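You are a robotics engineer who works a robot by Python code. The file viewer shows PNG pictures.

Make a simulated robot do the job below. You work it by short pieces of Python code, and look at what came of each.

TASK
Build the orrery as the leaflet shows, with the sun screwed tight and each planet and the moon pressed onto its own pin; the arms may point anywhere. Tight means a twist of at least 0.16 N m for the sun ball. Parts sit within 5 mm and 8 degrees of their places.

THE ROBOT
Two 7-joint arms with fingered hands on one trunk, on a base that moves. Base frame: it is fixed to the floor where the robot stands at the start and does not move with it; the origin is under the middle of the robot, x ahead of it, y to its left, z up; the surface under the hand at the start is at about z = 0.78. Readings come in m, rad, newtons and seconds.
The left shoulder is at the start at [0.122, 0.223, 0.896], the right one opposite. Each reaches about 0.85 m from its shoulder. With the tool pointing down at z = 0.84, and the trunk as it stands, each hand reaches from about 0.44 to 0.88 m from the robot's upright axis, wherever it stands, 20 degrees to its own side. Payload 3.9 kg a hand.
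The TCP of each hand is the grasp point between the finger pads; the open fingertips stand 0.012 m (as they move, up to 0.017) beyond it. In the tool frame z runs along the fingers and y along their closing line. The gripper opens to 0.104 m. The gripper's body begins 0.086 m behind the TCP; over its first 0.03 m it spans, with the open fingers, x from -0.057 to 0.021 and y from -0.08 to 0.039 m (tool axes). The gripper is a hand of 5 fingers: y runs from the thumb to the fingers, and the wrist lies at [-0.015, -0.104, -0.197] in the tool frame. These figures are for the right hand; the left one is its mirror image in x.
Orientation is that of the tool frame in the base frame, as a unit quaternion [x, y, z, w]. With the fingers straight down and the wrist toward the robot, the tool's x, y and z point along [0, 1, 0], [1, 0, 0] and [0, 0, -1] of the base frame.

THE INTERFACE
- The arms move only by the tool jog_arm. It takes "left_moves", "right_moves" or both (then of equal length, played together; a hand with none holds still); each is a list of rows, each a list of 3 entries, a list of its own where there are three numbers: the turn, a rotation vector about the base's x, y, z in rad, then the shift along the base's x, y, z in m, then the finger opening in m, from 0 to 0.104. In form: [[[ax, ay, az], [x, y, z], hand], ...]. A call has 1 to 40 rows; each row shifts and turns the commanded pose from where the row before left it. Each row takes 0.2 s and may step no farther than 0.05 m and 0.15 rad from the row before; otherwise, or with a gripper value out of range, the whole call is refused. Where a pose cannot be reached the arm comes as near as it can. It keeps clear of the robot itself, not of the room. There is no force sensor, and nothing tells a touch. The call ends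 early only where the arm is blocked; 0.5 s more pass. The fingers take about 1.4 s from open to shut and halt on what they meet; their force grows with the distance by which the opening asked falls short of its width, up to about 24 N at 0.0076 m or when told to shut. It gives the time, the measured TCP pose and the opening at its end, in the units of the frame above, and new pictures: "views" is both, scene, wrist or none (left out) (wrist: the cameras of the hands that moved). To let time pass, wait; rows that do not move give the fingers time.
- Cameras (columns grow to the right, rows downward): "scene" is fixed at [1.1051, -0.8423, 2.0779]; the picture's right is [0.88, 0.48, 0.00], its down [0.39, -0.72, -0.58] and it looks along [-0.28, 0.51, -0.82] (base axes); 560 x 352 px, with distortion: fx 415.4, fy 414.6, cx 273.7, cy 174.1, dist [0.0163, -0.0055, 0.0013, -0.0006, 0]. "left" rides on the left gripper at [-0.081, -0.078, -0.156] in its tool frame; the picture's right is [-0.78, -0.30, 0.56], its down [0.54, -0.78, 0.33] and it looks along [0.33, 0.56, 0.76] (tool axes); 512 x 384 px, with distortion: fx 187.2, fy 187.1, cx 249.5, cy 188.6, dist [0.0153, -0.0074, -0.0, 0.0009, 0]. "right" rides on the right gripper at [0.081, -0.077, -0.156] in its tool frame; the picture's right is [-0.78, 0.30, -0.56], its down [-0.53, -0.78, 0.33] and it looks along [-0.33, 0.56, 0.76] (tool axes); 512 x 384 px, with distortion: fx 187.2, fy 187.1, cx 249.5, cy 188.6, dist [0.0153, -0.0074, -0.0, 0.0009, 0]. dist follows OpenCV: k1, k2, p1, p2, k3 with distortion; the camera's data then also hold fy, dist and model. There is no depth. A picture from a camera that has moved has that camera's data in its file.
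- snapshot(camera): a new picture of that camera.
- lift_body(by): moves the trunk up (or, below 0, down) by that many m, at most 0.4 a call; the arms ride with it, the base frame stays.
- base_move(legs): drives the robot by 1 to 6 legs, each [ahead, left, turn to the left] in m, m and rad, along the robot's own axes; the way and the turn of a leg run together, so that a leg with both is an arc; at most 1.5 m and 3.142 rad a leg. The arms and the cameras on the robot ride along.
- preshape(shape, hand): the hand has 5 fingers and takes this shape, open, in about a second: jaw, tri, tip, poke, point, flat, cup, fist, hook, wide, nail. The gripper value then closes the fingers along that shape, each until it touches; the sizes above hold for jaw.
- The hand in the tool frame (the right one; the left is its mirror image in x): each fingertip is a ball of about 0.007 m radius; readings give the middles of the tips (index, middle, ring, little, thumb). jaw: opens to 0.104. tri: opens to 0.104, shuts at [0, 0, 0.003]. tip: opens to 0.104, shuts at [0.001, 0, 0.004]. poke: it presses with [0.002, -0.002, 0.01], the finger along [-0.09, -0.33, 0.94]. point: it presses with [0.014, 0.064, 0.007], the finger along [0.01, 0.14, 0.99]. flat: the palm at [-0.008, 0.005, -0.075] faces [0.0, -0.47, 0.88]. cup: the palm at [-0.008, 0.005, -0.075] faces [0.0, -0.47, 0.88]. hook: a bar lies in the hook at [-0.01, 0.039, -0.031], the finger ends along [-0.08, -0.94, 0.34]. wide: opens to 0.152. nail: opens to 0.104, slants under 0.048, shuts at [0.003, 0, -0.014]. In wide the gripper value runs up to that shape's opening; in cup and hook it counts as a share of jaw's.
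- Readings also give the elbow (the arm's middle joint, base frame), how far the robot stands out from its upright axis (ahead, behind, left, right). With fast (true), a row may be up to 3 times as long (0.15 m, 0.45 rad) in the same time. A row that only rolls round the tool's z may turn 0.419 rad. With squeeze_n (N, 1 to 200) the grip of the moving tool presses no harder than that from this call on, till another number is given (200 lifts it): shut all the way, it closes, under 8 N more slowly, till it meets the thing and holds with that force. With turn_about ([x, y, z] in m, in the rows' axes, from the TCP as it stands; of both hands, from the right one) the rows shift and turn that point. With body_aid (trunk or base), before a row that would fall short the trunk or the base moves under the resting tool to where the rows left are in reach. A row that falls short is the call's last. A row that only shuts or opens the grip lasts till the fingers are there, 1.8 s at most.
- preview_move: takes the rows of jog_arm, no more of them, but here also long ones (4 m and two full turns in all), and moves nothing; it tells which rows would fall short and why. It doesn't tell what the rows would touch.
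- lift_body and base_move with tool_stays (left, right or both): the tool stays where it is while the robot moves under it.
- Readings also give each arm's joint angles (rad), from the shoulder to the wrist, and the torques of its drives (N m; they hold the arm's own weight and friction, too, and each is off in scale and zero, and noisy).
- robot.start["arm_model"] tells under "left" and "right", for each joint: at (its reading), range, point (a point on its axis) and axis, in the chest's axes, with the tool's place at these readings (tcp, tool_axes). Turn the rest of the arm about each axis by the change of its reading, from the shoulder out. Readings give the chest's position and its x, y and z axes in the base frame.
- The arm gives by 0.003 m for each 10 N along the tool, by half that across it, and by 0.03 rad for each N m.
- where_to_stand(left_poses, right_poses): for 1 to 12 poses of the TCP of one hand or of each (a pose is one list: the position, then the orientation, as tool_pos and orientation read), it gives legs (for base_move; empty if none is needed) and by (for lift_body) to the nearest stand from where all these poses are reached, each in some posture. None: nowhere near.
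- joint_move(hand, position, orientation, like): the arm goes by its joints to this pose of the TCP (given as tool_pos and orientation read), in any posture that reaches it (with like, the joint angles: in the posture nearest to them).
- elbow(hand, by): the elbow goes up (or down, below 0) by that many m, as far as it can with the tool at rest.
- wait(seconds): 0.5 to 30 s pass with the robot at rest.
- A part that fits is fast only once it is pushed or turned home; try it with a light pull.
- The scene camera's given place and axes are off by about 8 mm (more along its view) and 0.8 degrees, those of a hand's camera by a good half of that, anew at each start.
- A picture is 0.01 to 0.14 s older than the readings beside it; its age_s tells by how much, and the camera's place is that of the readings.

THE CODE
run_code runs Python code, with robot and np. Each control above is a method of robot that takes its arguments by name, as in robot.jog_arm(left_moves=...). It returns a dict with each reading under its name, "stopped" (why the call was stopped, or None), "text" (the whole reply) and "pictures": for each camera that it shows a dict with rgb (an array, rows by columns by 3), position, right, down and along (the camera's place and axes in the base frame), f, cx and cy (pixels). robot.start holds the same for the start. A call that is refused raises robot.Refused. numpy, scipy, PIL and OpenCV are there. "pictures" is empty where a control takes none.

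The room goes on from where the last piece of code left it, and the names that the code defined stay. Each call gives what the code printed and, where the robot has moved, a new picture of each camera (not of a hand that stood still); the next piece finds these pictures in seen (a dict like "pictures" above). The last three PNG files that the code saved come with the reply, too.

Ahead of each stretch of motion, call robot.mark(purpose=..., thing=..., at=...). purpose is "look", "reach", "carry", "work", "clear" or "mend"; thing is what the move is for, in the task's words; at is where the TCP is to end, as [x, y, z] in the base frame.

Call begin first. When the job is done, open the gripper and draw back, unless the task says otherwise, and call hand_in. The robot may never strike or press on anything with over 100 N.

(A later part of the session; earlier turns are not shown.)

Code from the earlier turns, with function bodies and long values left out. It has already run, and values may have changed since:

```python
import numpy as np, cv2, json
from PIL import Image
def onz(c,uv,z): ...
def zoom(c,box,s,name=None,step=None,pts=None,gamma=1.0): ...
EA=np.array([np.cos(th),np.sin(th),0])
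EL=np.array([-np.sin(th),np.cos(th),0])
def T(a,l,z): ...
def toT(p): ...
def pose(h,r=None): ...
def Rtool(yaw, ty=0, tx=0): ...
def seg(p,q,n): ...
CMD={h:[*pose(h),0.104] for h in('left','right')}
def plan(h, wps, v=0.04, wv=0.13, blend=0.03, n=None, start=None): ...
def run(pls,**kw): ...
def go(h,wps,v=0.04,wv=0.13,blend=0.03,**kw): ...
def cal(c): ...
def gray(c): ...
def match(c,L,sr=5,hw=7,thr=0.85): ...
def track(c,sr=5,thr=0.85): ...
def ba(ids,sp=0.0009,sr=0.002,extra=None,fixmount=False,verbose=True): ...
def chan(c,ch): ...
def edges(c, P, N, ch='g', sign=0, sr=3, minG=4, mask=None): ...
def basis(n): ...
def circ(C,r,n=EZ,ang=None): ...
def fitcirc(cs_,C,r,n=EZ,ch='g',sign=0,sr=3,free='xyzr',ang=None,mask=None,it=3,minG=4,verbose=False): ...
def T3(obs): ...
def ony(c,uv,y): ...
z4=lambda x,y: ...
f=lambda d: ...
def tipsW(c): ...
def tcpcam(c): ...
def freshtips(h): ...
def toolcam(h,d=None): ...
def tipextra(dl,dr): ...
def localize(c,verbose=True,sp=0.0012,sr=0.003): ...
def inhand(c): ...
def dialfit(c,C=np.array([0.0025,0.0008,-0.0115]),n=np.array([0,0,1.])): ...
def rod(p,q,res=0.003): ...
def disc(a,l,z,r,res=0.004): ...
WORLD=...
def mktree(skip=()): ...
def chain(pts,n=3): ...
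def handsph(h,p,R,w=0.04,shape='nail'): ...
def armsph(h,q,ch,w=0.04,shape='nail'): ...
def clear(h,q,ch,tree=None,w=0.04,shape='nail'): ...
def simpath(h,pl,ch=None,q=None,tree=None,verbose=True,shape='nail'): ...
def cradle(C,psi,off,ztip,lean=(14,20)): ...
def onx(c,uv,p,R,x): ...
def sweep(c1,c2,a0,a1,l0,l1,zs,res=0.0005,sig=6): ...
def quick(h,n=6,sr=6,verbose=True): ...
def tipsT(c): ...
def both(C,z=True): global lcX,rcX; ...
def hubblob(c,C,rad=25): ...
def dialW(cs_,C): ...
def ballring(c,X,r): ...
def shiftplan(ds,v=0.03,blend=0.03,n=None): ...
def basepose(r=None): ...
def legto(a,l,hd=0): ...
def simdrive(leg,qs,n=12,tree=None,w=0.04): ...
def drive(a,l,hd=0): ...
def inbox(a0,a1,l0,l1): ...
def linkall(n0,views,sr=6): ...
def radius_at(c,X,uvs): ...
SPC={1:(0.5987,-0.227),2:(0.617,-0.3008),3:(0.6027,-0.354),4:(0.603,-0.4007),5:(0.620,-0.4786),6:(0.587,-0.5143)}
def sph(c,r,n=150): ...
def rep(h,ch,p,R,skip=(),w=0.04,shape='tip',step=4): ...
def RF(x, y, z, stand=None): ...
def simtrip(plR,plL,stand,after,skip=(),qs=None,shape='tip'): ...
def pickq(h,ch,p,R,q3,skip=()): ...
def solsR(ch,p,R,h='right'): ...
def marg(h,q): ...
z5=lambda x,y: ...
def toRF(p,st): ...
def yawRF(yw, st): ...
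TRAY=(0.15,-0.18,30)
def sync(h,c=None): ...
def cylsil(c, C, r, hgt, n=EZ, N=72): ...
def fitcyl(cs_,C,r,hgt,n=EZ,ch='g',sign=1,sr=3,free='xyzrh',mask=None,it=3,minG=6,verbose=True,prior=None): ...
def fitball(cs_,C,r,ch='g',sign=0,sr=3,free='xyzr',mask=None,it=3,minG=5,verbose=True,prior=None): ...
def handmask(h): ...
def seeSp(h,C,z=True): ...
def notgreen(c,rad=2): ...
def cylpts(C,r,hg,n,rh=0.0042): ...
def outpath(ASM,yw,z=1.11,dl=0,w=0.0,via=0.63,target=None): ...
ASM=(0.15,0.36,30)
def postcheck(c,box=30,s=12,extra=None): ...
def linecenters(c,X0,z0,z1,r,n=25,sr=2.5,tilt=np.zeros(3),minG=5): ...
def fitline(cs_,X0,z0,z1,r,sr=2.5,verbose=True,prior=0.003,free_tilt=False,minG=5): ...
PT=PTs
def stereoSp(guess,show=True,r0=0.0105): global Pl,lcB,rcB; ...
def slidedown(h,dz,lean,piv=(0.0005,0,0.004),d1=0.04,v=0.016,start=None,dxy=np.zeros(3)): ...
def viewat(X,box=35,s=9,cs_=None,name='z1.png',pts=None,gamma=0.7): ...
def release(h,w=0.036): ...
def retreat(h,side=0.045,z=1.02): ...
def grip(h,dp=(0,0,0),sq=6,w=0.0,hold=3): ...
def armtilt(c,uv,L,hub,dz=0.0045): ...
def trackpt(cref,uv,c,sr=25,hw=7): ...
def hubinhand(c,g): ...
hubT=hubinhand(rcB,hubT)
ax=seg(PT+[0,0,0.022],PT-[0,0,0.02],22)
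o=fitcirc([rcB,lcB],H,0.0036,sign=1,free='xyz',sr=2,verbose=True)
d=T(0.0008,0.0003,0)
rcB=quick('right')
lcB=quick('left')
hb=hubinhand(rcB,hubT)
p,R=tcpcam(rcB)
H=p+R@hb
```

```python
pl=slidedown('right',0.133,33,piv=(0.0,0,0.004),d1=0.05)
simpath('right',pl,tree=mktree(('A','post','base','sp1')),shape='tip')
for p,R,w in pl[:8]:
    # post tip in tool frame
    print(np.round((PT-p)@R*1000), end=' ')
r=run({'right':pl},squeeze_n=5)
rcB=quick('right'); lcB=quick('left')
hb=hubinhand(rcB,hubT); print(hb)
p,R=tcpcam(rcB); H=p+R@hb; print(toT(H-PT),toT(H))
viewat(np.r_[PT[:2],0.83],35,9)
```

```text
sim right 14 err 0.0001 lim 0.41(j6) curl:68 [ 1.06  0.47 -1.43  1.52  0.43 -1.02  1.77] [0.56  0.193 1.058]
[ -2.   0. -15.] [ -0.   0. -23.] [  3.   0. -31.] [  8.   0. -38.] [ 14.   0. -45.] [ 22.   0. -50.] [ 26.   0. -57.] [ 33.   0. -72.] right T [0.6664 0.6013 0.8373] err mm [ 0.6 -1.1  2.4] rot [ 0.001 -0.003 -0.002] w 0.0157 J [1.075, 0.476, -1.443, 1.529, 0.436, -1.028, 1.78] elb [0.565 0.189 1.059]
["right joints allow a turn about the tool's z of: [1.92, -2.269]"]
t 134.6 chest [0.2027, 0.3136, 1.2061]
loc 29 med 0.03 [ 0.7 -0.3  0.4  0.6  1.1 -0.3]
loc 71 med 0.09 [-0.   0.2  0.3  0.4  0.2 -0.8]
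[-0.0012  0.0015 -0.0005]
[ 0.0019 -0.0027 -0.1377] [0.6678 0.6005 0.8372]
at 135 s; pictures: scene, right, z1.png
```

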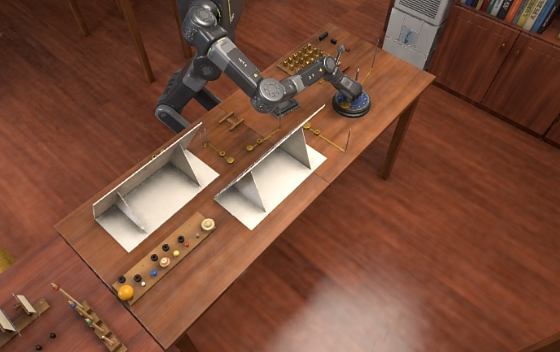

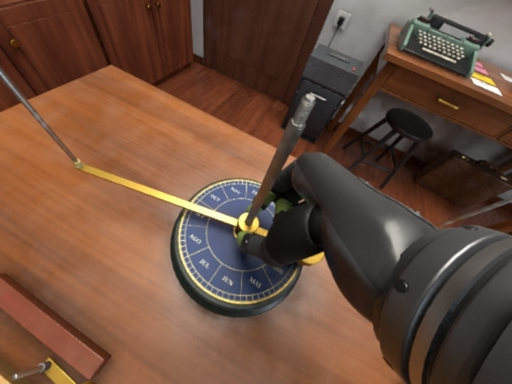

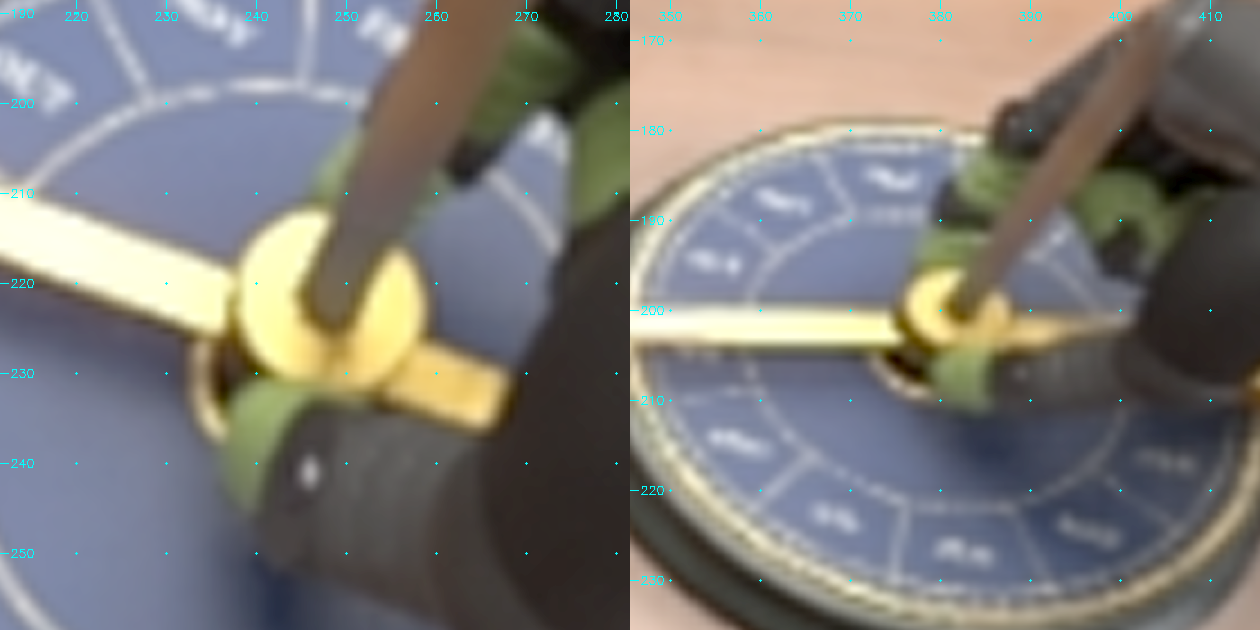

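```python
for c in (rcB,lcB):
    o=fitcirc([c],np.r_[PT[:2],0.836],0.0108,sign=-1,free='z',sr=3,verbose=True,ch='g')
o=fitcirc([rcB,lcB],np.r_[PT[:2],0.836],0.0108,sign=-1,free='xyzr',sr=3,verbose=True,ch='g')
viewat(np.r_[PT[:2],0.83],25,12,pts=circ(o[0],o[1])[0][::6])
print(SPC, TRAY, ASM)
import re
# history of my earlier tray approach, if kept
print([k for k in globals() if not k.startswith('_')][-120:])
```

```text
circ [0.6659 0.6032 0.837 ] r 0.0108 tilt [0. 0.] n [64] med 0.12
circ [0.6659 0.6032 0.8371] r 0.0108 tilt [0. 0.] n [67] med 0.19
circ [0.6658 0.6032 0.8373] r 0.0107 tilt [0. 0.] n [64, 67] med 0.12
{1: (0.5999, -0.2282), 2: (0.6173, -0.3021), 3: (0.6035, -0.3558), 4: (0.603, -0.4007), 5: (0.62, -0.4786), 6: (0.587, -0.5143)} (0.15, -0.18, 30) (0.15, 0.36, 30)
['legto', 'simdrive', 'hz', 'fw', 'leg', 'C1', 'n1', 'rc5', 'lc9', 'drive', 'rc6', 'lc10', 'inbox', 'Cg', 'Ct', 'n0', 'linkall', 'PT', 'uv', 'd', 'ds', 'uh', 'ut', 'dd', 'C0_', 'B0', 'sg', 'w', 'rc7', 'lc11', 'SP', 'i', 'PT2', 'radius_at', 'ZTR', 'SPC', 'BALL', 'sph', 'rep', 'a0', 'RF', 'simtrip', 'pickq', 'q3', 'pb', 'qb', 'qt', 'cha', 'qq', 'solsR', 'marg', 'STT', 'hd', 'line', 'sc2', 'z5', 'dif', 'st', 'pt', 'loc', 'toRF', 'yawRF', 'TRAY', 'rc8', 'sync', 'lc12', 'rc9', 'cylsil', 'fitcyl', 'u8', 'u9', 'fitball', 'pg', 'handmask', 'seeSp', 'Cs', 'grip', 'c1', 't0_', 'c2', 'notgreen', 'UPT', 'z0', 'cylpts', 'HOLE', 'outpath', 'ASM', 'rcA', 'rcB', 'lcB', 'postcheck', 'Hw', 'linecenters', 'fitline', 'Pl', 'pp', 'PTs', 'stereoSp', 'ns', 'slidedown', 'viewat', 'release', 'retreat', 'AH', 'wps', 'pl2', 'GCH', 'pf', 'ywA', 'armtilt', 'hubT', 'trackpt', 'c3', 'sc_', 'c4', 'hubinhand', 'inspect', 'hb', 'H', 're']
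at 135 s; pictures: z1.png
```

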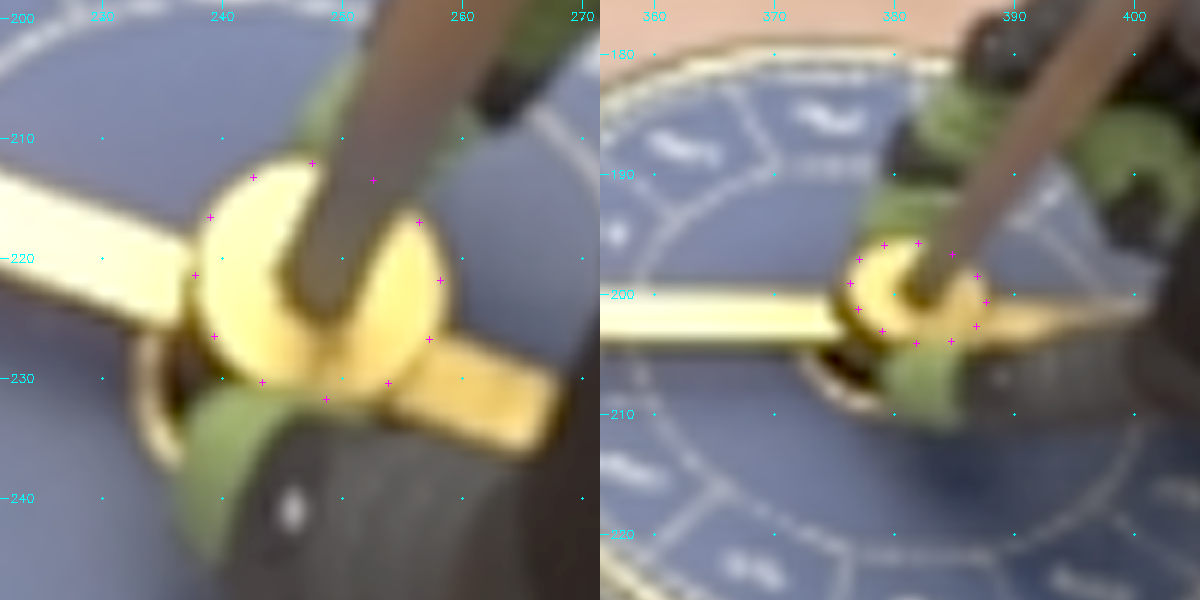

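```python
def az(d): return np.cos(np.radians(d))*EA+np.sin(np.radians(d))*EL
def armcloud(ztop,azd,L,pintop,cwL=0.06,cwr=0.02,hub=None):
    H=np.r_[(PT if hub is None else hub)[:2],ztop-0.006]; u=az(azd)
    return np.vstack([seg(H-u*cwL,H+u*L,40),seg(H+u*L,np.r_[(H+u*L)[:2],pintop],30),circ(H-u*cwL+[0,0,0.005],cwr)[0][::4],circ(H,0.011)[0][::6]])
for k in ('A','C','E','D','B'): 
    t=toT(WORLD[k]); print(k,t.min(0),t.max(0))
# Saturn pin
Image.fromarray(np.hstack([rcB['rgb'],lcB['rgb']])).save('z2.png')
print(toT(onz(rcB,(79,165),0.834)) if True else 0)
for k in ['sp2','sp3','sp4','saturn','mercury','mars','venus','jupiter','earth','moon','sun']:
    t=toT(WORLD[k]); print(k,t.min(0),t.max(0))
```

```text
A [ 0.793 -0.237  0.785] [ 0.793 -0.237  0.945]
C [0.585 0.358 0.785] [0.797 0.394 0.92 ]
E [0.5   0.123 0.785] [0.529 0.296 0.894]
D [0.369 0.019 0.785] [0.512 0.056 0.872]
B [ 0.272 -0.2    0.785] [ 0.272 -0.2    0.85 ]
[0.6297 0.7791 0.834 ]
sp2 [ 0.606  -0.3118  0.8   ] [ 0.628  -0.2898  0.8   ]
sp3 [ 0.5917 -0.365   0.8   ] [ 0.6137 -0.343   0.8   ]
sp4 [ 0.592  -0.4117  0.8   ] [ 0.614  -0.3897  0.8   ]
saturn [ 0.6225 -0.2289  0.7921] [ 0.6705 -0.1809  0.8199]
mercury [ 0.6431 -0.263   0.796 ] [ 0.6569 -0.2491  0.81  ]
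mars [ 0.6397 -0.3097  0.7941] [ 0.6575 -0.2918  0.8119]
venus [ 0.6383 -0.3546  0.7951] [ 0.6581 -0.3347  0.8149]
jupiter [ 0.6304 -0.4063  0.7931] [ 0.6641 -0.3725  0.8269]
earth [ 0.6379 -0.4455  0.7941] [ 0.6597 -0.4237  0.8159]
moon [ 0.6436 -0.4858  0.795 ] [ 0.6575 -0.4719  0.809 ]
sun [ 0.6212 -0.5562  0.8032] [ 0.6708 -0.5066  0.8528]
at 135 s; pictures: z2.png
```

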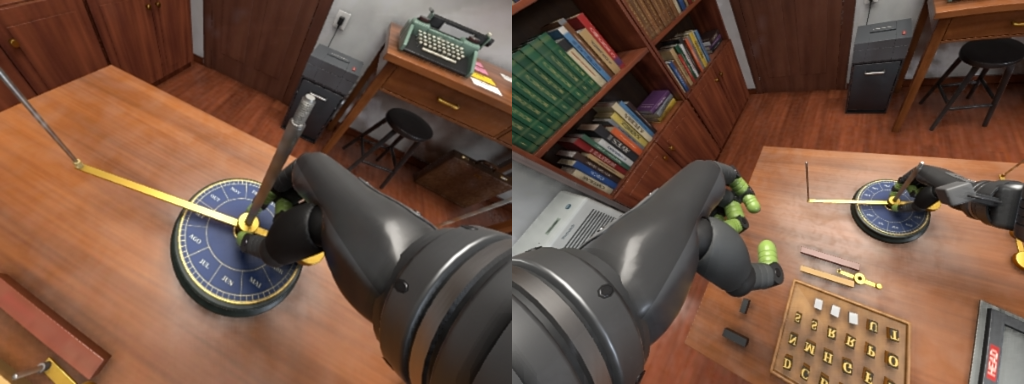

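```python
WORLD['A']=armcloud(0.836,101.6,0.18,0.99,0.07); WORLD.pop('sp1',None); OT=mktree()
def toTrayPlan(a,l,yw,w=0.036,pre=None,st=TRAY,ty=0,z=1.11):
    wps=list(retreat('right') if pre is None else pre)
    tg=RF(*toRF(T(max(a,0.635),l,z),st))
    p1=wps[-1][0] if wps else CMD['right'][0]
    # rise first, then swing out
    mid=p1+(tg-p1)*0.25; mid[2]=z
    return wps+[(mid,None,None),(tg,Rtool(yawRF(yw,st),ty),w)]
def downwps(a,l,yw,z=0.85,ty=0,tx=0,w=None,via=0.63):
    return [(T(max(via,a),l,max(0.89,z+0.02)),Rtool(yw,ty,tx),w),(T(a,l,z),None,None)]
p,R,w=CMD['right']
st0=(p,R,0.036)
wps=toTrayPlan(0.6173,-0.3021,95); print([np.round(toT(x[0]),3) for x in wps], yawRF(95,TRAY))
plR=release('right')+plan('right',wps,start=st0)
simpath('right',plR,tree=mktree(('A',)),shape='tip')
o=simtrip(plR,None,TRAY,{'right':downwps(0.6173,-0.3021,95,0.7975)},skip=('sp2',))
print(len(plR))
```

```text
[array([0.669, 0.585, 0.86 ]), array([0.674, 0.558, 1.02 ]), array([0.662, 0.477, 1.11 ]), array([0.627, 0.232, 1.11 ])] 94.3709309251238
sim right 23 err 0.0000 lim 0.44(j4) tips:13 curl:13 thenar:35 body:17 roll:53 cam:68 [ 1.39  1.51 -1.03  1.9   2.09 -1.4  -0.69] [ 0.461 -0.086  1.209]
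sim right 23 err 0.0000 lim 0.44(j4) tips:6 curl:13 thenar:35 body:17 roll:53 cam:68 [ 1.39  1.51 -1.03  1.9   2.09 -1.4  -0.69] [ 0.461 -0.086  1.209]
drive right  tcp [ 0.635 -0.302  1.11 ]
drive left  tcp [0.466 0.247 1.098]
sim right 10 err 0.0000 lim 0.55(j4) fore:62 tips:10 curl:15 thenar:42 body:54 roll:72 cam:48 [ 0.88  1.4  -1.48  1.79  2.01 -0.6  -1.18] [ 0.486 -0.607  1.159]
23
at 135 s; pictures: none, as the robot has not moved
```

```python
robot.mark(purpose='clear',thing='Saturn arm',at=[float(x) for x in wps[-1][0]])
r=run({'right':plR},squeeze_n=200)
lcB=quick('left')
o=fitcirc([lcB],np.r_[PT[:2],0.836],0.0108,sign=-1,free='z',sr=3,verbose=True,ch='g')
viewat(np.r_[PT[:2],0.83],35,12,cs_=[lcB])
```

```text
right T [0.6277 0.2333 1.113 ] err mm [0.3 1.3 3. ] rot [-0.002  0.002  0.001] w 0.0347 J [1.326, 1.497, -0.949, 1.899, 2.084, -1.415, -0.674] elb [ 0.467 -0.085  1.207]
["right joints allow a turn about the tool's z of: [1.92, -2.443]"]
t 141.5 chest [0.2015, 0.3095, 1.2064]
loc 95 med 0.08 [ 0.4 -0.2  0.3 -0.4  0.   0.1]
circ [0.6659 0.6032 0.8363] r 0.0108 tilt [0. 0.] n [65] med 0.11
at 142 s; pictures: scene, right, z1.png
```

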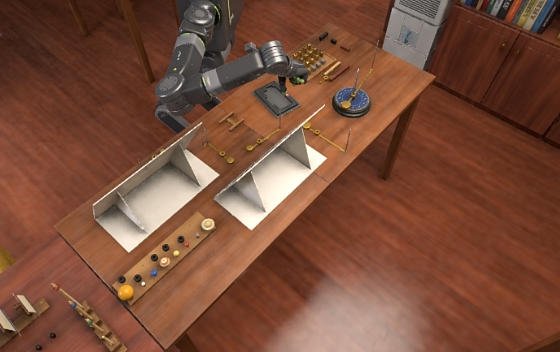

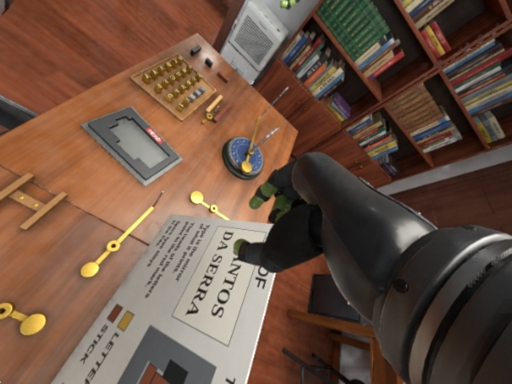

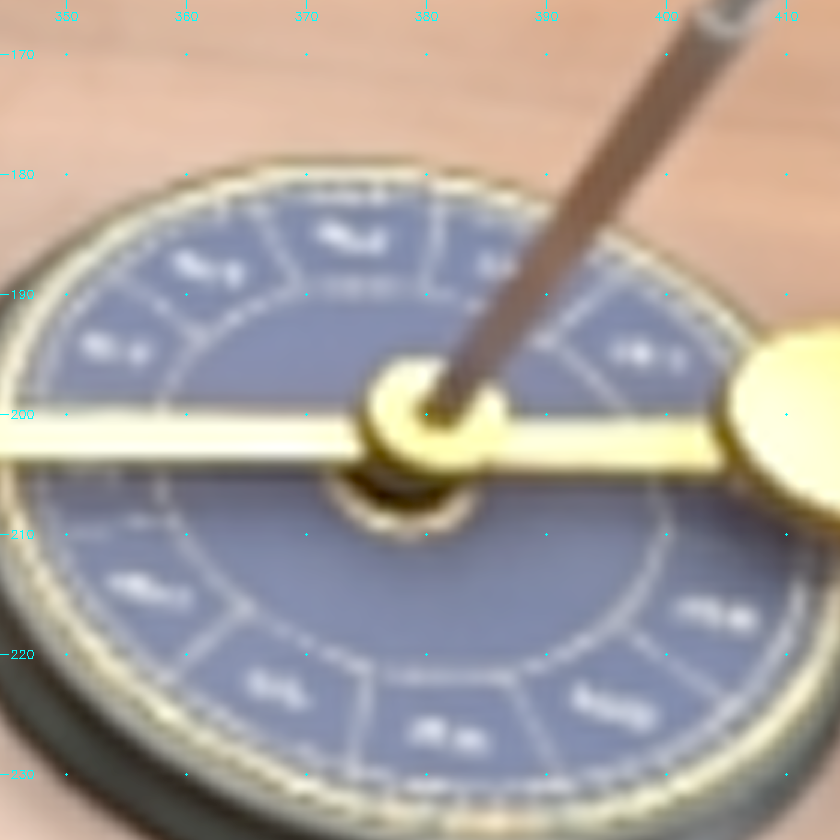

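```python
robot.mark(purpose='reach',thing='spacer',at=[float(x) for x in T(0.6173,-0.3021,0.7975)])
r=drive(*TRAY)
rcA=quick('right'); sync('right',rcA)
pl=plan('right',downwps(0.6173,-0.3021,95,0.845))
simpath('right',pl,shape='tip')
print(toT(tcpcam(rcA)[0]),toT(pose('right')[0]))
Image.fromarray(rcA['rgb']).save('z1.png')
```

```text
leg [-0.262 -0.472  0.011] now [ 0.1448 -0.1687  0.    ] hd 29.8 None
left [0.4691 0.251  1.0992] err [ 0.8 -1.2  2.4] [-0.     0.    -0.004] 0.0301
right [ 0.6312 -0.298   1.112 ] err [ 1.8 -5.8  2. ] [ 0.002  0.004 -0.009] 0.0347
t 145.1 chest [0.0793, -0.2063, 1.2057]
loc 14 med 0.09 [-0.7  0.1  0.3  0.1 -0.3 -1.4]
sim right 9 err 0.0000 lim 0.57(j4) fore:68 tips:32 curl:59 cam:44 [ 0.88  1.46 -1.34  1.86  1.99 -0.72 -1.1 ] [ 0.467 -0.616  1.173]
[ 0.6301 -0.2986  1.1111] [ 0.6312 -0.298   1.112 ]
at 145 s; pictures: scene, right, left, z1.png
```

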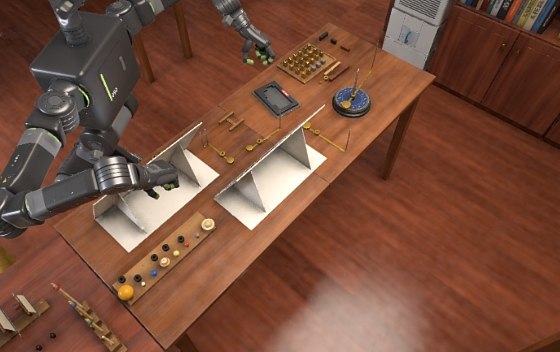

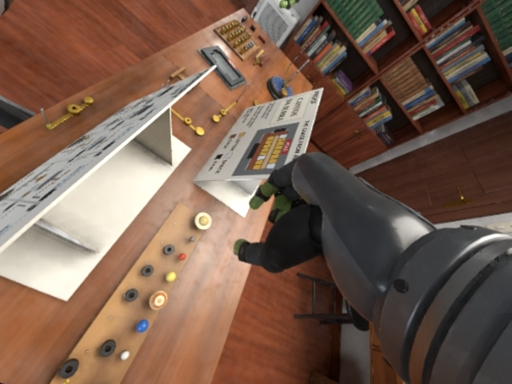

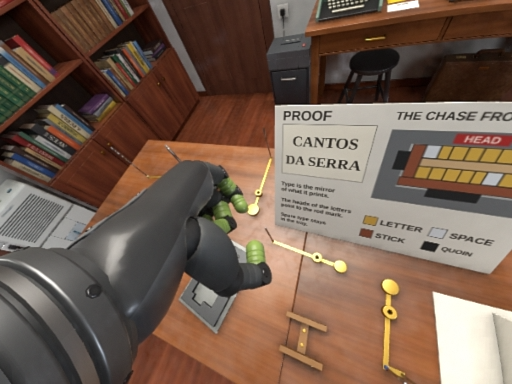

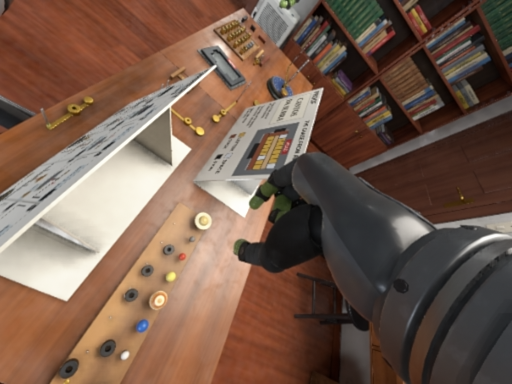

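```python
pl=plan('right',downwps(0.6173,-0.3021,95,0.828))
r=run({'right':pl})
rcB,C,t=seeSp('right',T(0.6173,-0.3021,0.798))
print(toT(C))
```

```text
right T [ 0.6181 -0.3013  0.8276] err mm [ 0.8  0.8 -0.4] rot [-0.004  0.    -0.002] w 0.0347 J [0.798, 1.443, -1.297, 1.838, 1.972, -0.691, -1.121] elb [ 0.472 -0.612  1.165]
["right joints allow a turn about the tool's z of: [0.349, -2.793]"]
t 147.2 chest [0.0797, -0.2058, 1.2057]
loc 19 med 0.08 [ 0.6 -1.9  0.4 -0.   0.5  0.2]
circ [ 0.6184 -0.3007  0.798 ] r 0.0041 tilt [0. 0.] n [72] med 0.09
in tool [-0.0021 -0.      0.0295] tcp [ 0.6162 -0.3008  0.8275] tips [-0.0003  0.0258  0.0045 -0.0002 -0.0259  0.0031]
[ 0.6184 -0.3007  0.798 ]
at 147 s; pictures: scene, right, z1.png
```

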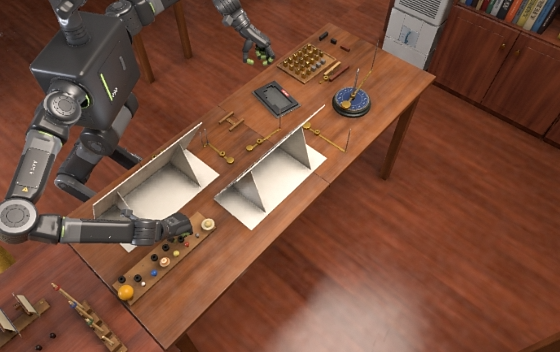

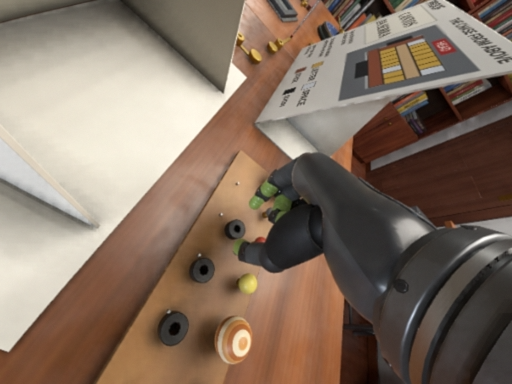

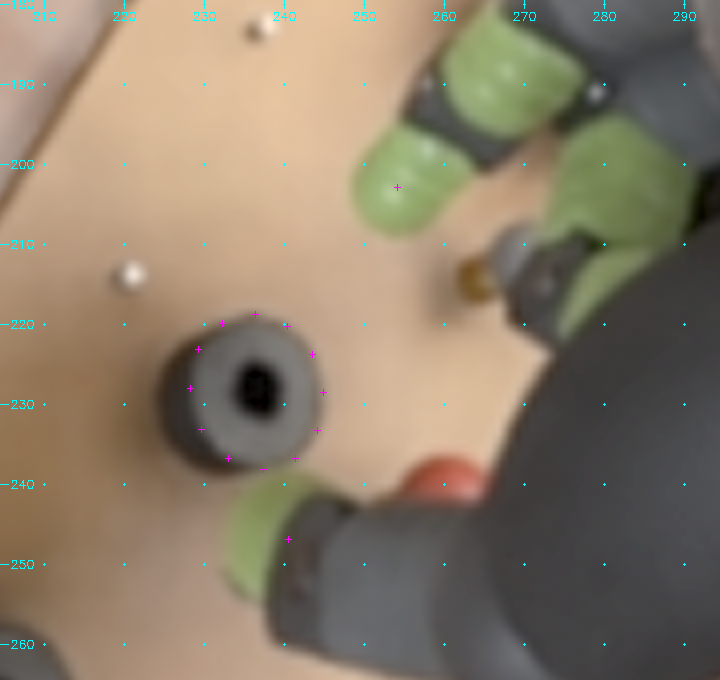

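```python
o=fitcirc([rcA,rcB],C,0.0041,sign=1,free='xyz',sr=2,verbose=True)
p,R,w=CMD['right']
tg=p+R@np.array([t[0]+0.0005,t[1],0.029])
r=run({'right':plan('right',[(tg,None,None)],v=0.012)})
rc1,C1,t1=seeSp('right',C)
o=fitcirc([rcB,rc1],C,0.0041,sign=1,free='xyz',sr=2,verbose=True); p,R=tcpcam(rc1); print((o[0]-p)@R)
```

```text
circ [ 0.6175 -0.3018  0.8003] r 0.0041 tilt [0. 0.] n [72, 72] med 0.11
right T [ 0.6183 -0.3005  0.8019] err mm [-0.5  1.5  2.9] rot [-0.004 -0.002 -0.002] w 0.0348 J [0.756, 1.398, -1.309, 1.782, 1.981, -0.653, -1.171] elb [ 0.475 -0.606  1.149]
["right joints allow a turn about the tool's z of: [0.349, -2.618]"]
t 148.3 chest [0.0804, -0.2045, 1.2064]
loc 15 med 0.08 [ 0.7 -1.   0.2 -0.9  1.3  0.6]
circ [ 0.6189 -0.3005  0.798 ] r 0.0041 tilt [0. 0.] n [72] med 0.19
in tool [-0.0019 -0.0004  0.0036] tcp [ 0.6169 -0.3002  0.8016] tips [ 0.0001  0.0245  0.004  -0.0002 -0.0259  0.0031]
circ [ 0.6165 -0.3029  0.8026] r 0.0041 tilt [0. 0.] n [72, 72] med 0.11
[ 0.0007 -0.0026 -0.001 ]
at 148 s; pictures: scene, right, z1.png
```

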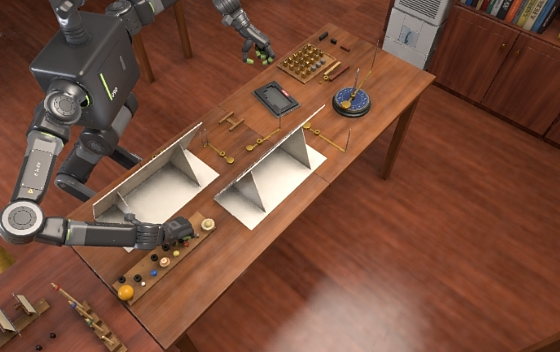

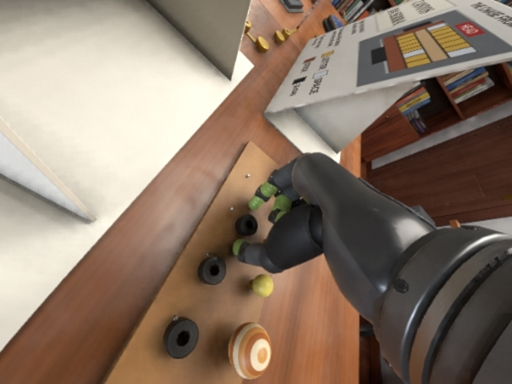

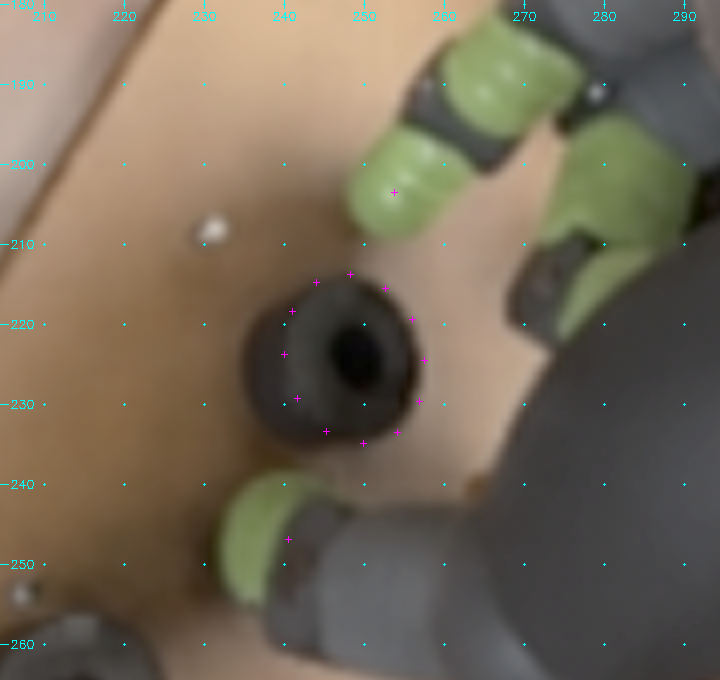

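```python
p,R,w=CMD['right']
r=grip('right',R@np.array([-0.0005,-0.001,-0.002]),sq=6,hold=2)
rc2,C2,t2=seeSp('right',C1+[0,0,0.003])
```

```text
right T [ 0.6204 -0.3015  0.8017] err mm [1.  1.4 0.7] rot [-0.    -0.004 -0.002] w 0.018 J [0.754, 1.401, -1.306, 1.782, 1.991, -0.653, -1.18] elb [ 0.477 -0.606  1.153]
["right joints allow a turn about the tool's z of: [0.349, -2.618]"]
t 150.7 chest [0.0807, -0.2058, 1.2066]
tips [ 0.0006  0.0156  0.0044 -0.0004 -0.0159  0.002 ]
loc 13 med 0.07 [-0.9 -0.8  0.9 -0.   0.5 -1.1]
circ [ 0.6169 -0.3007  0.801 ] r 0.0041 tilt [0. 0.] n [64] med 0.19
in tool [ 0.0006 -0.0001  0.0008] tcp [ 0.6174 -0.3006  0.8018] tips [ 0.0006  0.0156  0.0044 -0.0004 -0.0159  0.002 ]
at 151 s; pictures: scene, right, z1.png
```

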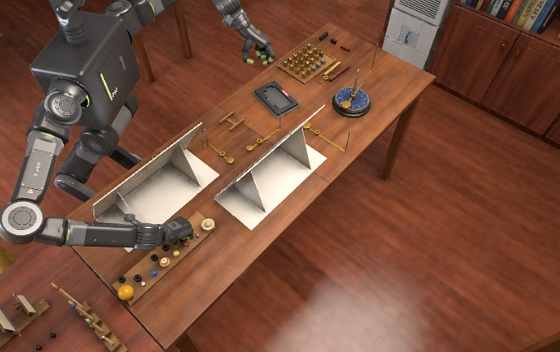

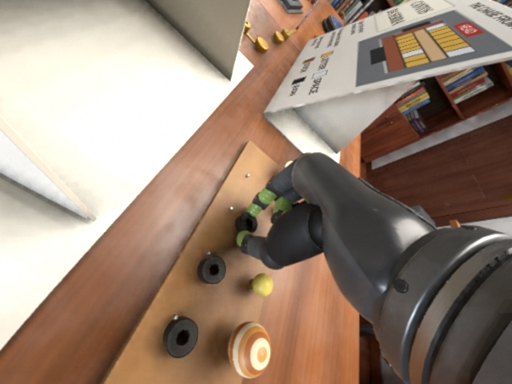

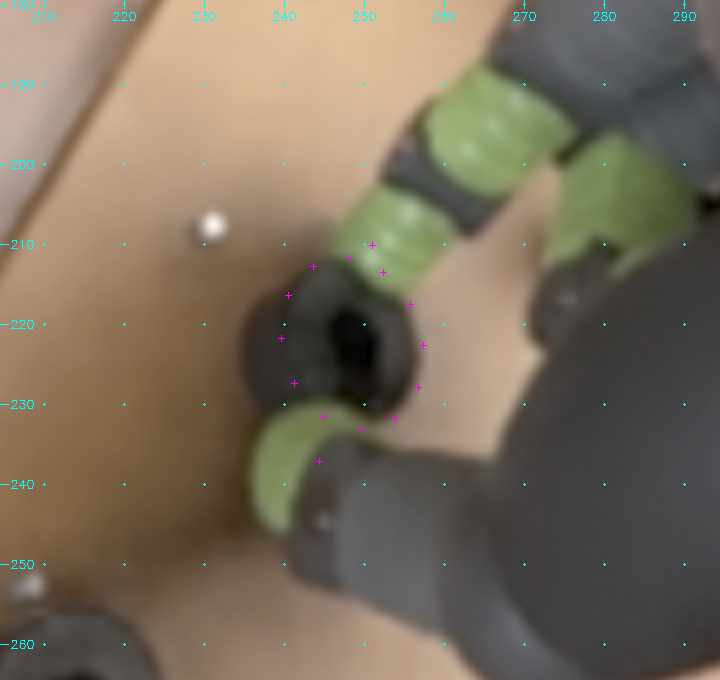

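```python
WORLD.pop('sp2',None); OT=mktree()
robot.mark(purpose='carry',thing='spacer',at=[float(x) for x in np.r_[PT[:2],0.849]])
plR=outpath(ASM,30)
o=simtrip(plR,None,ASM,{'right':[(PT+[0,0,0.02],Rtool(30),None)]})
r=run({'right':plR})
rcA=quick('right'); print(r['right_width'])
hb=fitcirc([inhand(rcA)],t2,0.0041,sign=1,free='xy',sr=3,verbose=False)[0]; print(hb)
zoom(rcA,(205,180,295,265),8,'z1.png',10,gamma=0.7);
```

```text
sim right 19 err 0.0000 lim 0.40(j6) fore:63 tips:13 curl:32 thenar:60 body:74 cam:50 [ 1.57  0.34 -1.23  1.5   0.95 -1.6   1.04] [ 0.588 -0.278  1.208]
drive right tips:81 tcp [0.666 0.603 1.11 ]
drive left  tcp [0.472 0.78  1.1  ]
sim right 5 err 0.0000 lim 0.42(j6) tips:20 curl:42 [ 1.39  0.37 -1.33  1.55  0.79 -1.45  1.13] [0.592 0.238 1.148]
right T [0.6623 0.0745 1.1087] err mm [ 1.   1.5 -1.3] rot [0.001 0.002 0.004] w 0.019 J [1.592, 0.351, -1.262, 1.517, 0.97, -1.587, 1.061] elb [ 0.591 -0.282  1.216]
["right joints allow a turn about the tool's z of: [1.571, -2.094]"]
t 155.7 chest [0.0806, -0.2032, 1.2096]
loc 178 med 0.05 [-0.9 -0.8  1.1  0.3  1.5 -0.1]
0.019
[ 0.0004 -0.0001  0.0008]
at 156 s; pictures: scene, right, z1.png
```

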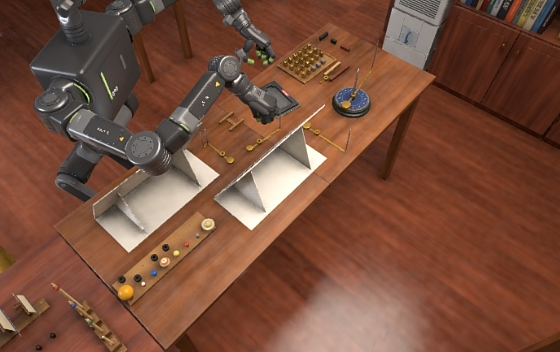

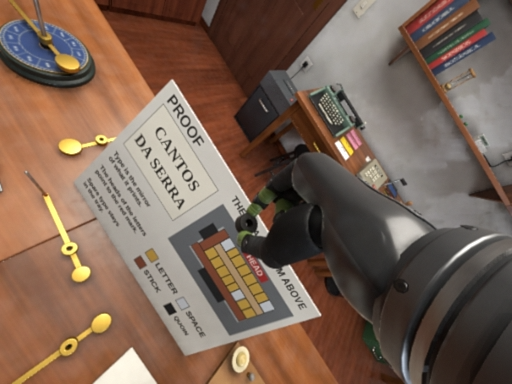

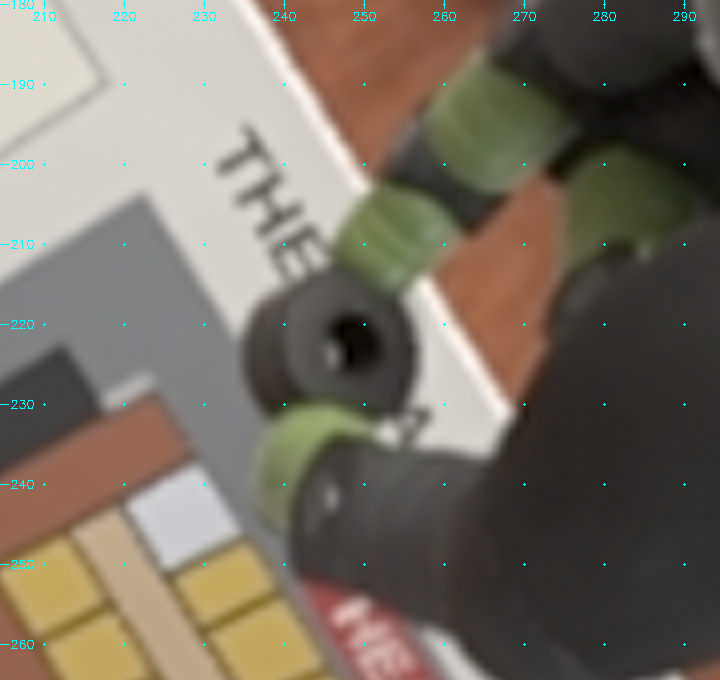

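```python
def hover(hb,R,gap=0.008,hgt=0.012):
    # TCP so that the hole top is hgt+gap over the tip
    return PT+[0,0,gap+hgt]-R@hb
r=drive(*ASM)
rcA=quick('right'); sync('right',rcA)
R=Rtool(30)
r=go('right',[(hover(hb,R),R,None)],v=0.035)
def checksp(hb,r0=0.0041):
    global rcB,lcB
    rcB=quick('right'); lcB=quick('left')
    hb=fitcirc([inhand(rcB)],hb,r0,sign=1,free='xy',sr=2.5,verbose=False)[0]
    p,R=tcpcam(rcB); H=p+R@hb; print('in hand',hb,'hole-tip',toT(H-PT),'cmd-cam',toT(CMD['right'][0]-p))
    viewat(PT+[0,0,0.008],25,12,pts=np.r_[seg(np.r_[PT[:2],H[2]],PT-[0,0,0.02],8),circ(H,0.0107)[0][::6],[H]])
    return hb,H
hb,H=checksp(hb)
```

```text
leg [0.268 0.456 0.003] now [0.1579 0.3613 0.    ] hd 29.4 None
left [0.4814 0.7831 1.0978] err [-3.   3.1  1. ] [-0.003  0.002  0.002] 0.0301
right [0.6746 0.6047 1.1094] err [-1.6  5.3 -0.6] [0.001 0.002 0.011] 0.0191
t 159.4 chest [0.2163, 0.31, 1.2105]
loc 62 med 0.08 [ 0.5 -0.2 -0.5  0.  -0.2 -2.2]
right T [0.6688 0.6026 0.9966] err mm [ 2.6 -0.3  0.9] rot [0.001 0.002 0.001] w 0.0191 J [1.403, 0.389, -1.361, 1.593, 0.81, -1.45, 1.162] elb [0.598 0.237 1.158]
["right joints allow a turn about the tool's z of: [1.92, -2.094]"]
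t 160.8 chest [0.2162, 0.3099, 1.2103]
loc 64 med 0.05 [-0.2 -0.4 -0.3 -0.4  0.2  0. ]
loc 88 med 0.08 [ 0.8  0.1  0.2 -0.6 -0.7 -0. ]
in hand [0.0012 0.     0.0008] hole-tip [-0.0001 -0.0003  0.0205] cmd-cam [-0.0001  0.001  -0.0005]
at 161 s; pictures: scene, right, left, z1.png
```

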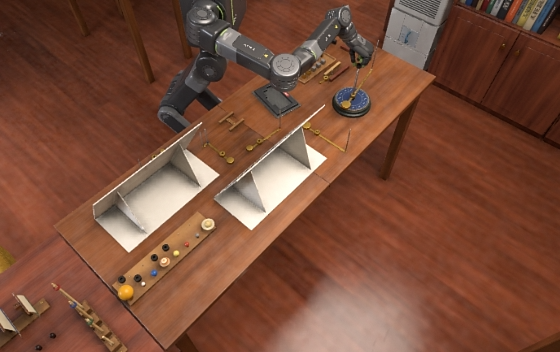

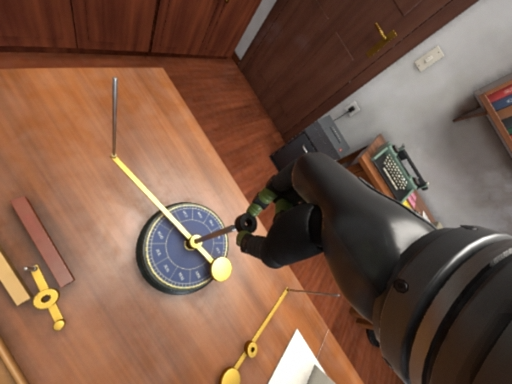

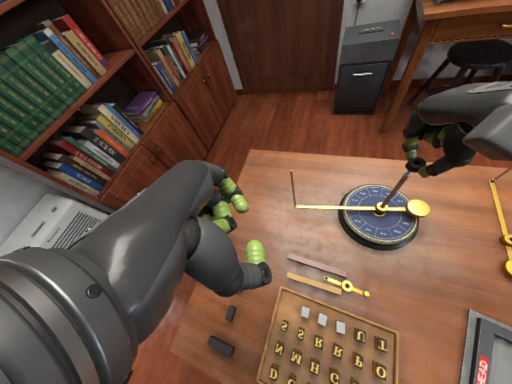

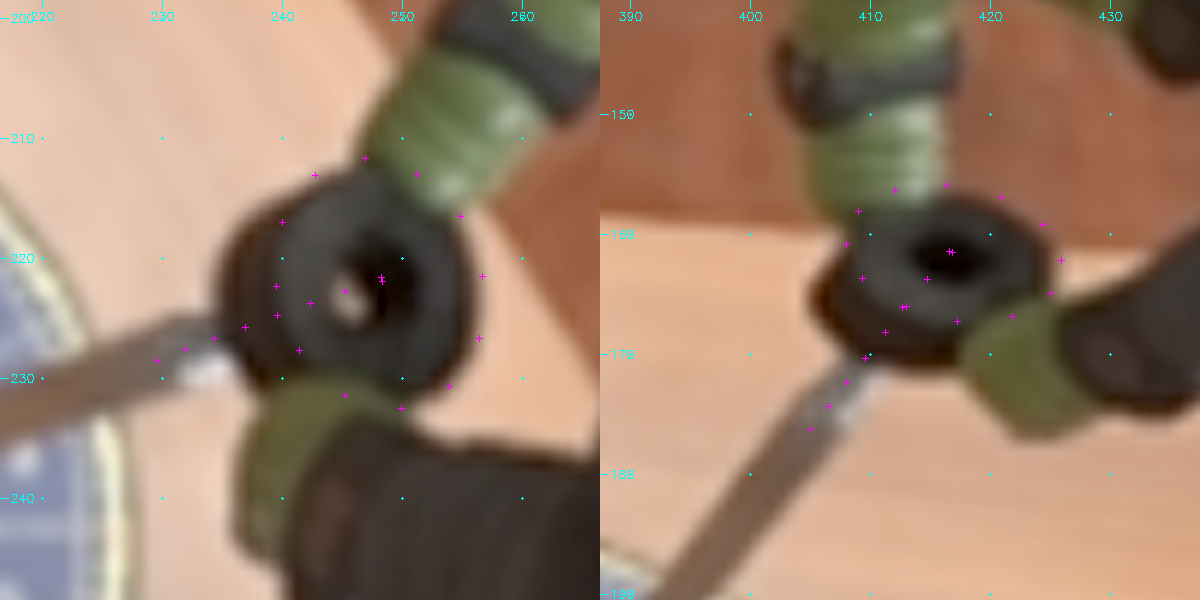

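```python
def thread(d=(0,0,0),dz=0.024,sq=None):
    p,R,w=CMD['right']; d=np.array(d,float)
    zs=[0.003,0.007,0.011,0.015,0.020,0.024,0.028]; zs=[z for z in zs if z<dz-0.001]+[dz]
    return run({'right':[(p+d-[0,0,z],R,w) for z in zs]},**({'squeeze_n':sq} if sq else {}))
r=thread(T(0.0001,0.0002,0),0.024)
hb,H=checksp(hb)
```

```text
right T [0.6664 0.6025 0.9731] err mm [ 0.  -0.6  1.4] rot [-0.     0.003  0.001] w 0.0189 J [1.361, 0.387, -1.377, 1.588, 0.77, -1.419, 1.176] elb [0.599 0.234 1.141]
["right joints allow a turn about the tool's z of: [1.745, -2.094]"]
t 162.7 chest [0.2162, 0.31, 1.2103]
loc 65 med 0.05 [-0.5  1.   1.2  0.7  0.5 -2. ]
loc 87 med 0.07 [ 0.6  0.1  0.2 -0.5 -0.4  0. ]
in hand [ 0.0032 -0.0011  0.0008] hole-tip [-0.0032  0.0013 -0.0036] cmd-cam [ 0.001   0.0008 -0.0004]
at 163 s; pictures: scene, right, z1.png
```

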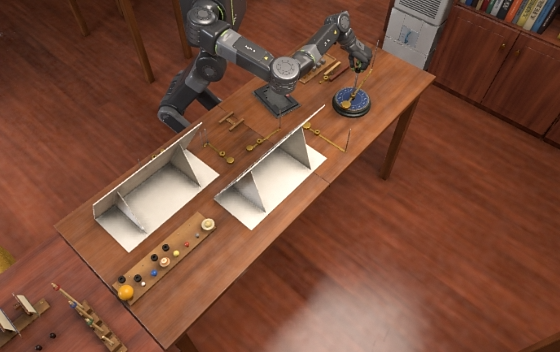

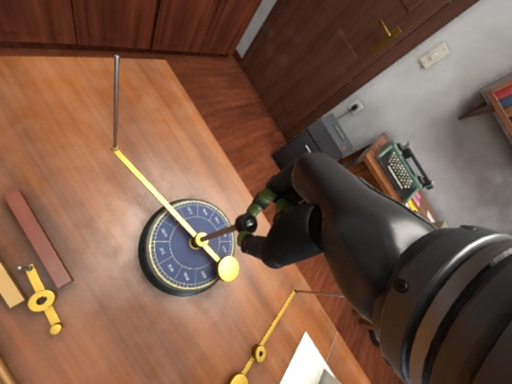

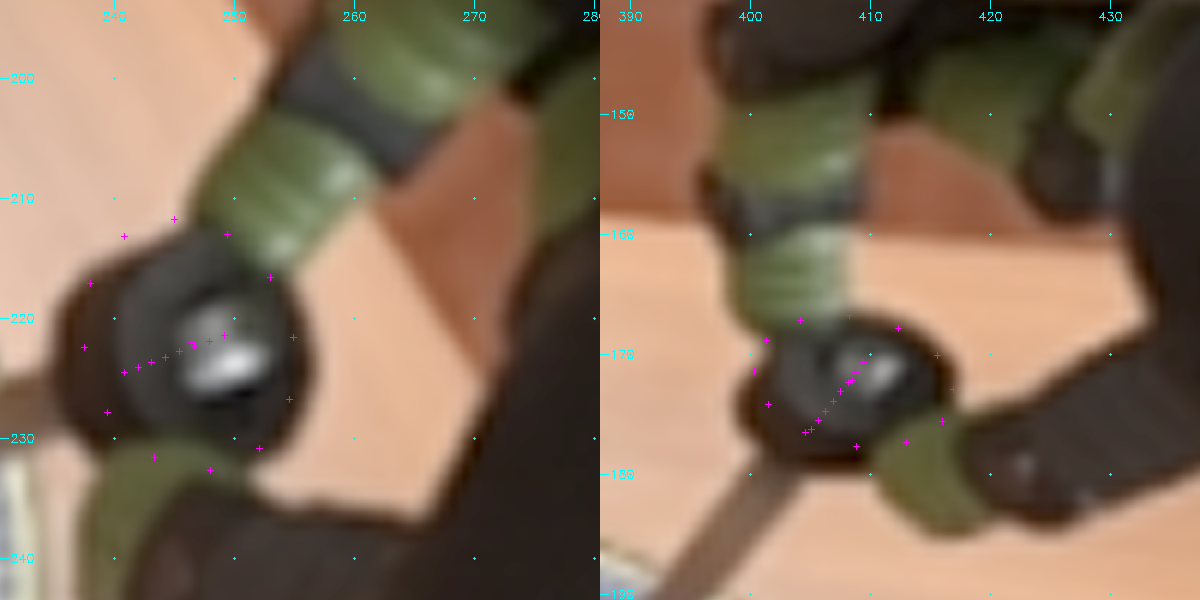

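```python
pl=slidedown('right',0.1245,24)
simpath('right',pl,tree=mktree(('post','base')),shape='tip')
r=run({'right':pl})
rcB=quick('right'); lcB=quick('left')
viewat(np.r_[PT[:2],0.845],30,10,pts=circ(np.r_[PT[:2],0.848],0.0107)[0][::6])
p,R,w=CMD['right']
for yw in (-65,-55,-45,45,55,65):
    print(yw)
    wps=retreat('right',z=0.99)+[(T(0.66,0.40,0.97),Rtool(yw),None),(T(0.66,0.377,0.9),None,None),(T(0.66,0.377,0.793),None,None)]
    pl=plan('right',wps,start=(p,R,0.036))
    simpath('right',pl,tree=mktree(('C','post')),shape='tip')
```

```text
sim right 12 err 0.0000 lim 0.67(j6) fore:64 tips:6 curl:26 thenar:63 body:58 [ 1.01  0.53 -1.3   1.5   0.68 -0.83  1.24] [0.569 0.172 1.054]
right T [0.6677 0.6026 0.8485] err mm [0.5 0.9 1.9] rot [-0.002 -0.002  0.   ] w 0.0132 J [1.014, 0.527, -1.306, 1.513, 0.682, -0.834, 1.239] elb [0.571 0.169 1.057]
["right joints allow a turn about the tool's z of: [2.094, -0.524]"]
t 165.5 chest [0.2159, 0.3092, 1.2098]
loc 33 med 0.04 [ 0.8 -0.1 -0.1  1.6  2.5 -1.8]
loc 71 med 0.10 [ 0.4  0.4 -0.   0.3 -0.2 -0.6]
-65
sim right 23 err 0.0000 lim 0.00(j6) fore:64 tips:24 curl:18 thenar:65 body:21 [ 1.31  0.51 -1.87  1.52  1.1  -1.74  2.79] [0.597 0.193 1.123]
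-55
sim right 22 err 0.0000 lim 0.00(j6) fore:64 tips:24 curl:13 thenar:65 body:17 [ 1.27  0.55 -1.83  1.6   0.96 -1.74  2.66] [0.595 0.178 1.115]
-45
sim right 21 err 0.0000 lim 0.00(j6) fore:64 tips:24 curl:11 thenar:65 body:14 roll:74 [ 1.21  0.6  -1.77  1.67  0.81 -1.73  2.52] [0.59  0.159 1.103]
45
sim right 15 err 0.0000 lim 0.42(j4) upper:39 fore:39 wrist:29 tips:23 curl:33 thenar:27 body:-10 roll:-6 cam:79 [ 0.9   1.03 -1.44  1.89  0.54 -0.79  0.95] [0.541 0.013 1.095]
55
sim right 15 err 0.0000 lim 0.46(j4) upper:38 fore:25 wrist:15 tips:24 curl:35 thenar:21 body:-11 roll:-15 cam:64 [ 0.91  1.05 -1.44  1.85  0.71 -0.67  0.66] [0.54  0.009 1.099]
65
sim right 16 err 0.0000 lim 0.51(j4) upper:41 fore:11 wrist:1 tips:24 curl:35 thenar:17 body:-8 roll:-24 cam:52 [ 0.93  1.05 -1.44  1.8   0.95 -0.59  0.31] [0.541 0.009 1.102]
at 166 s; pictures: scene, right, z1.png
```

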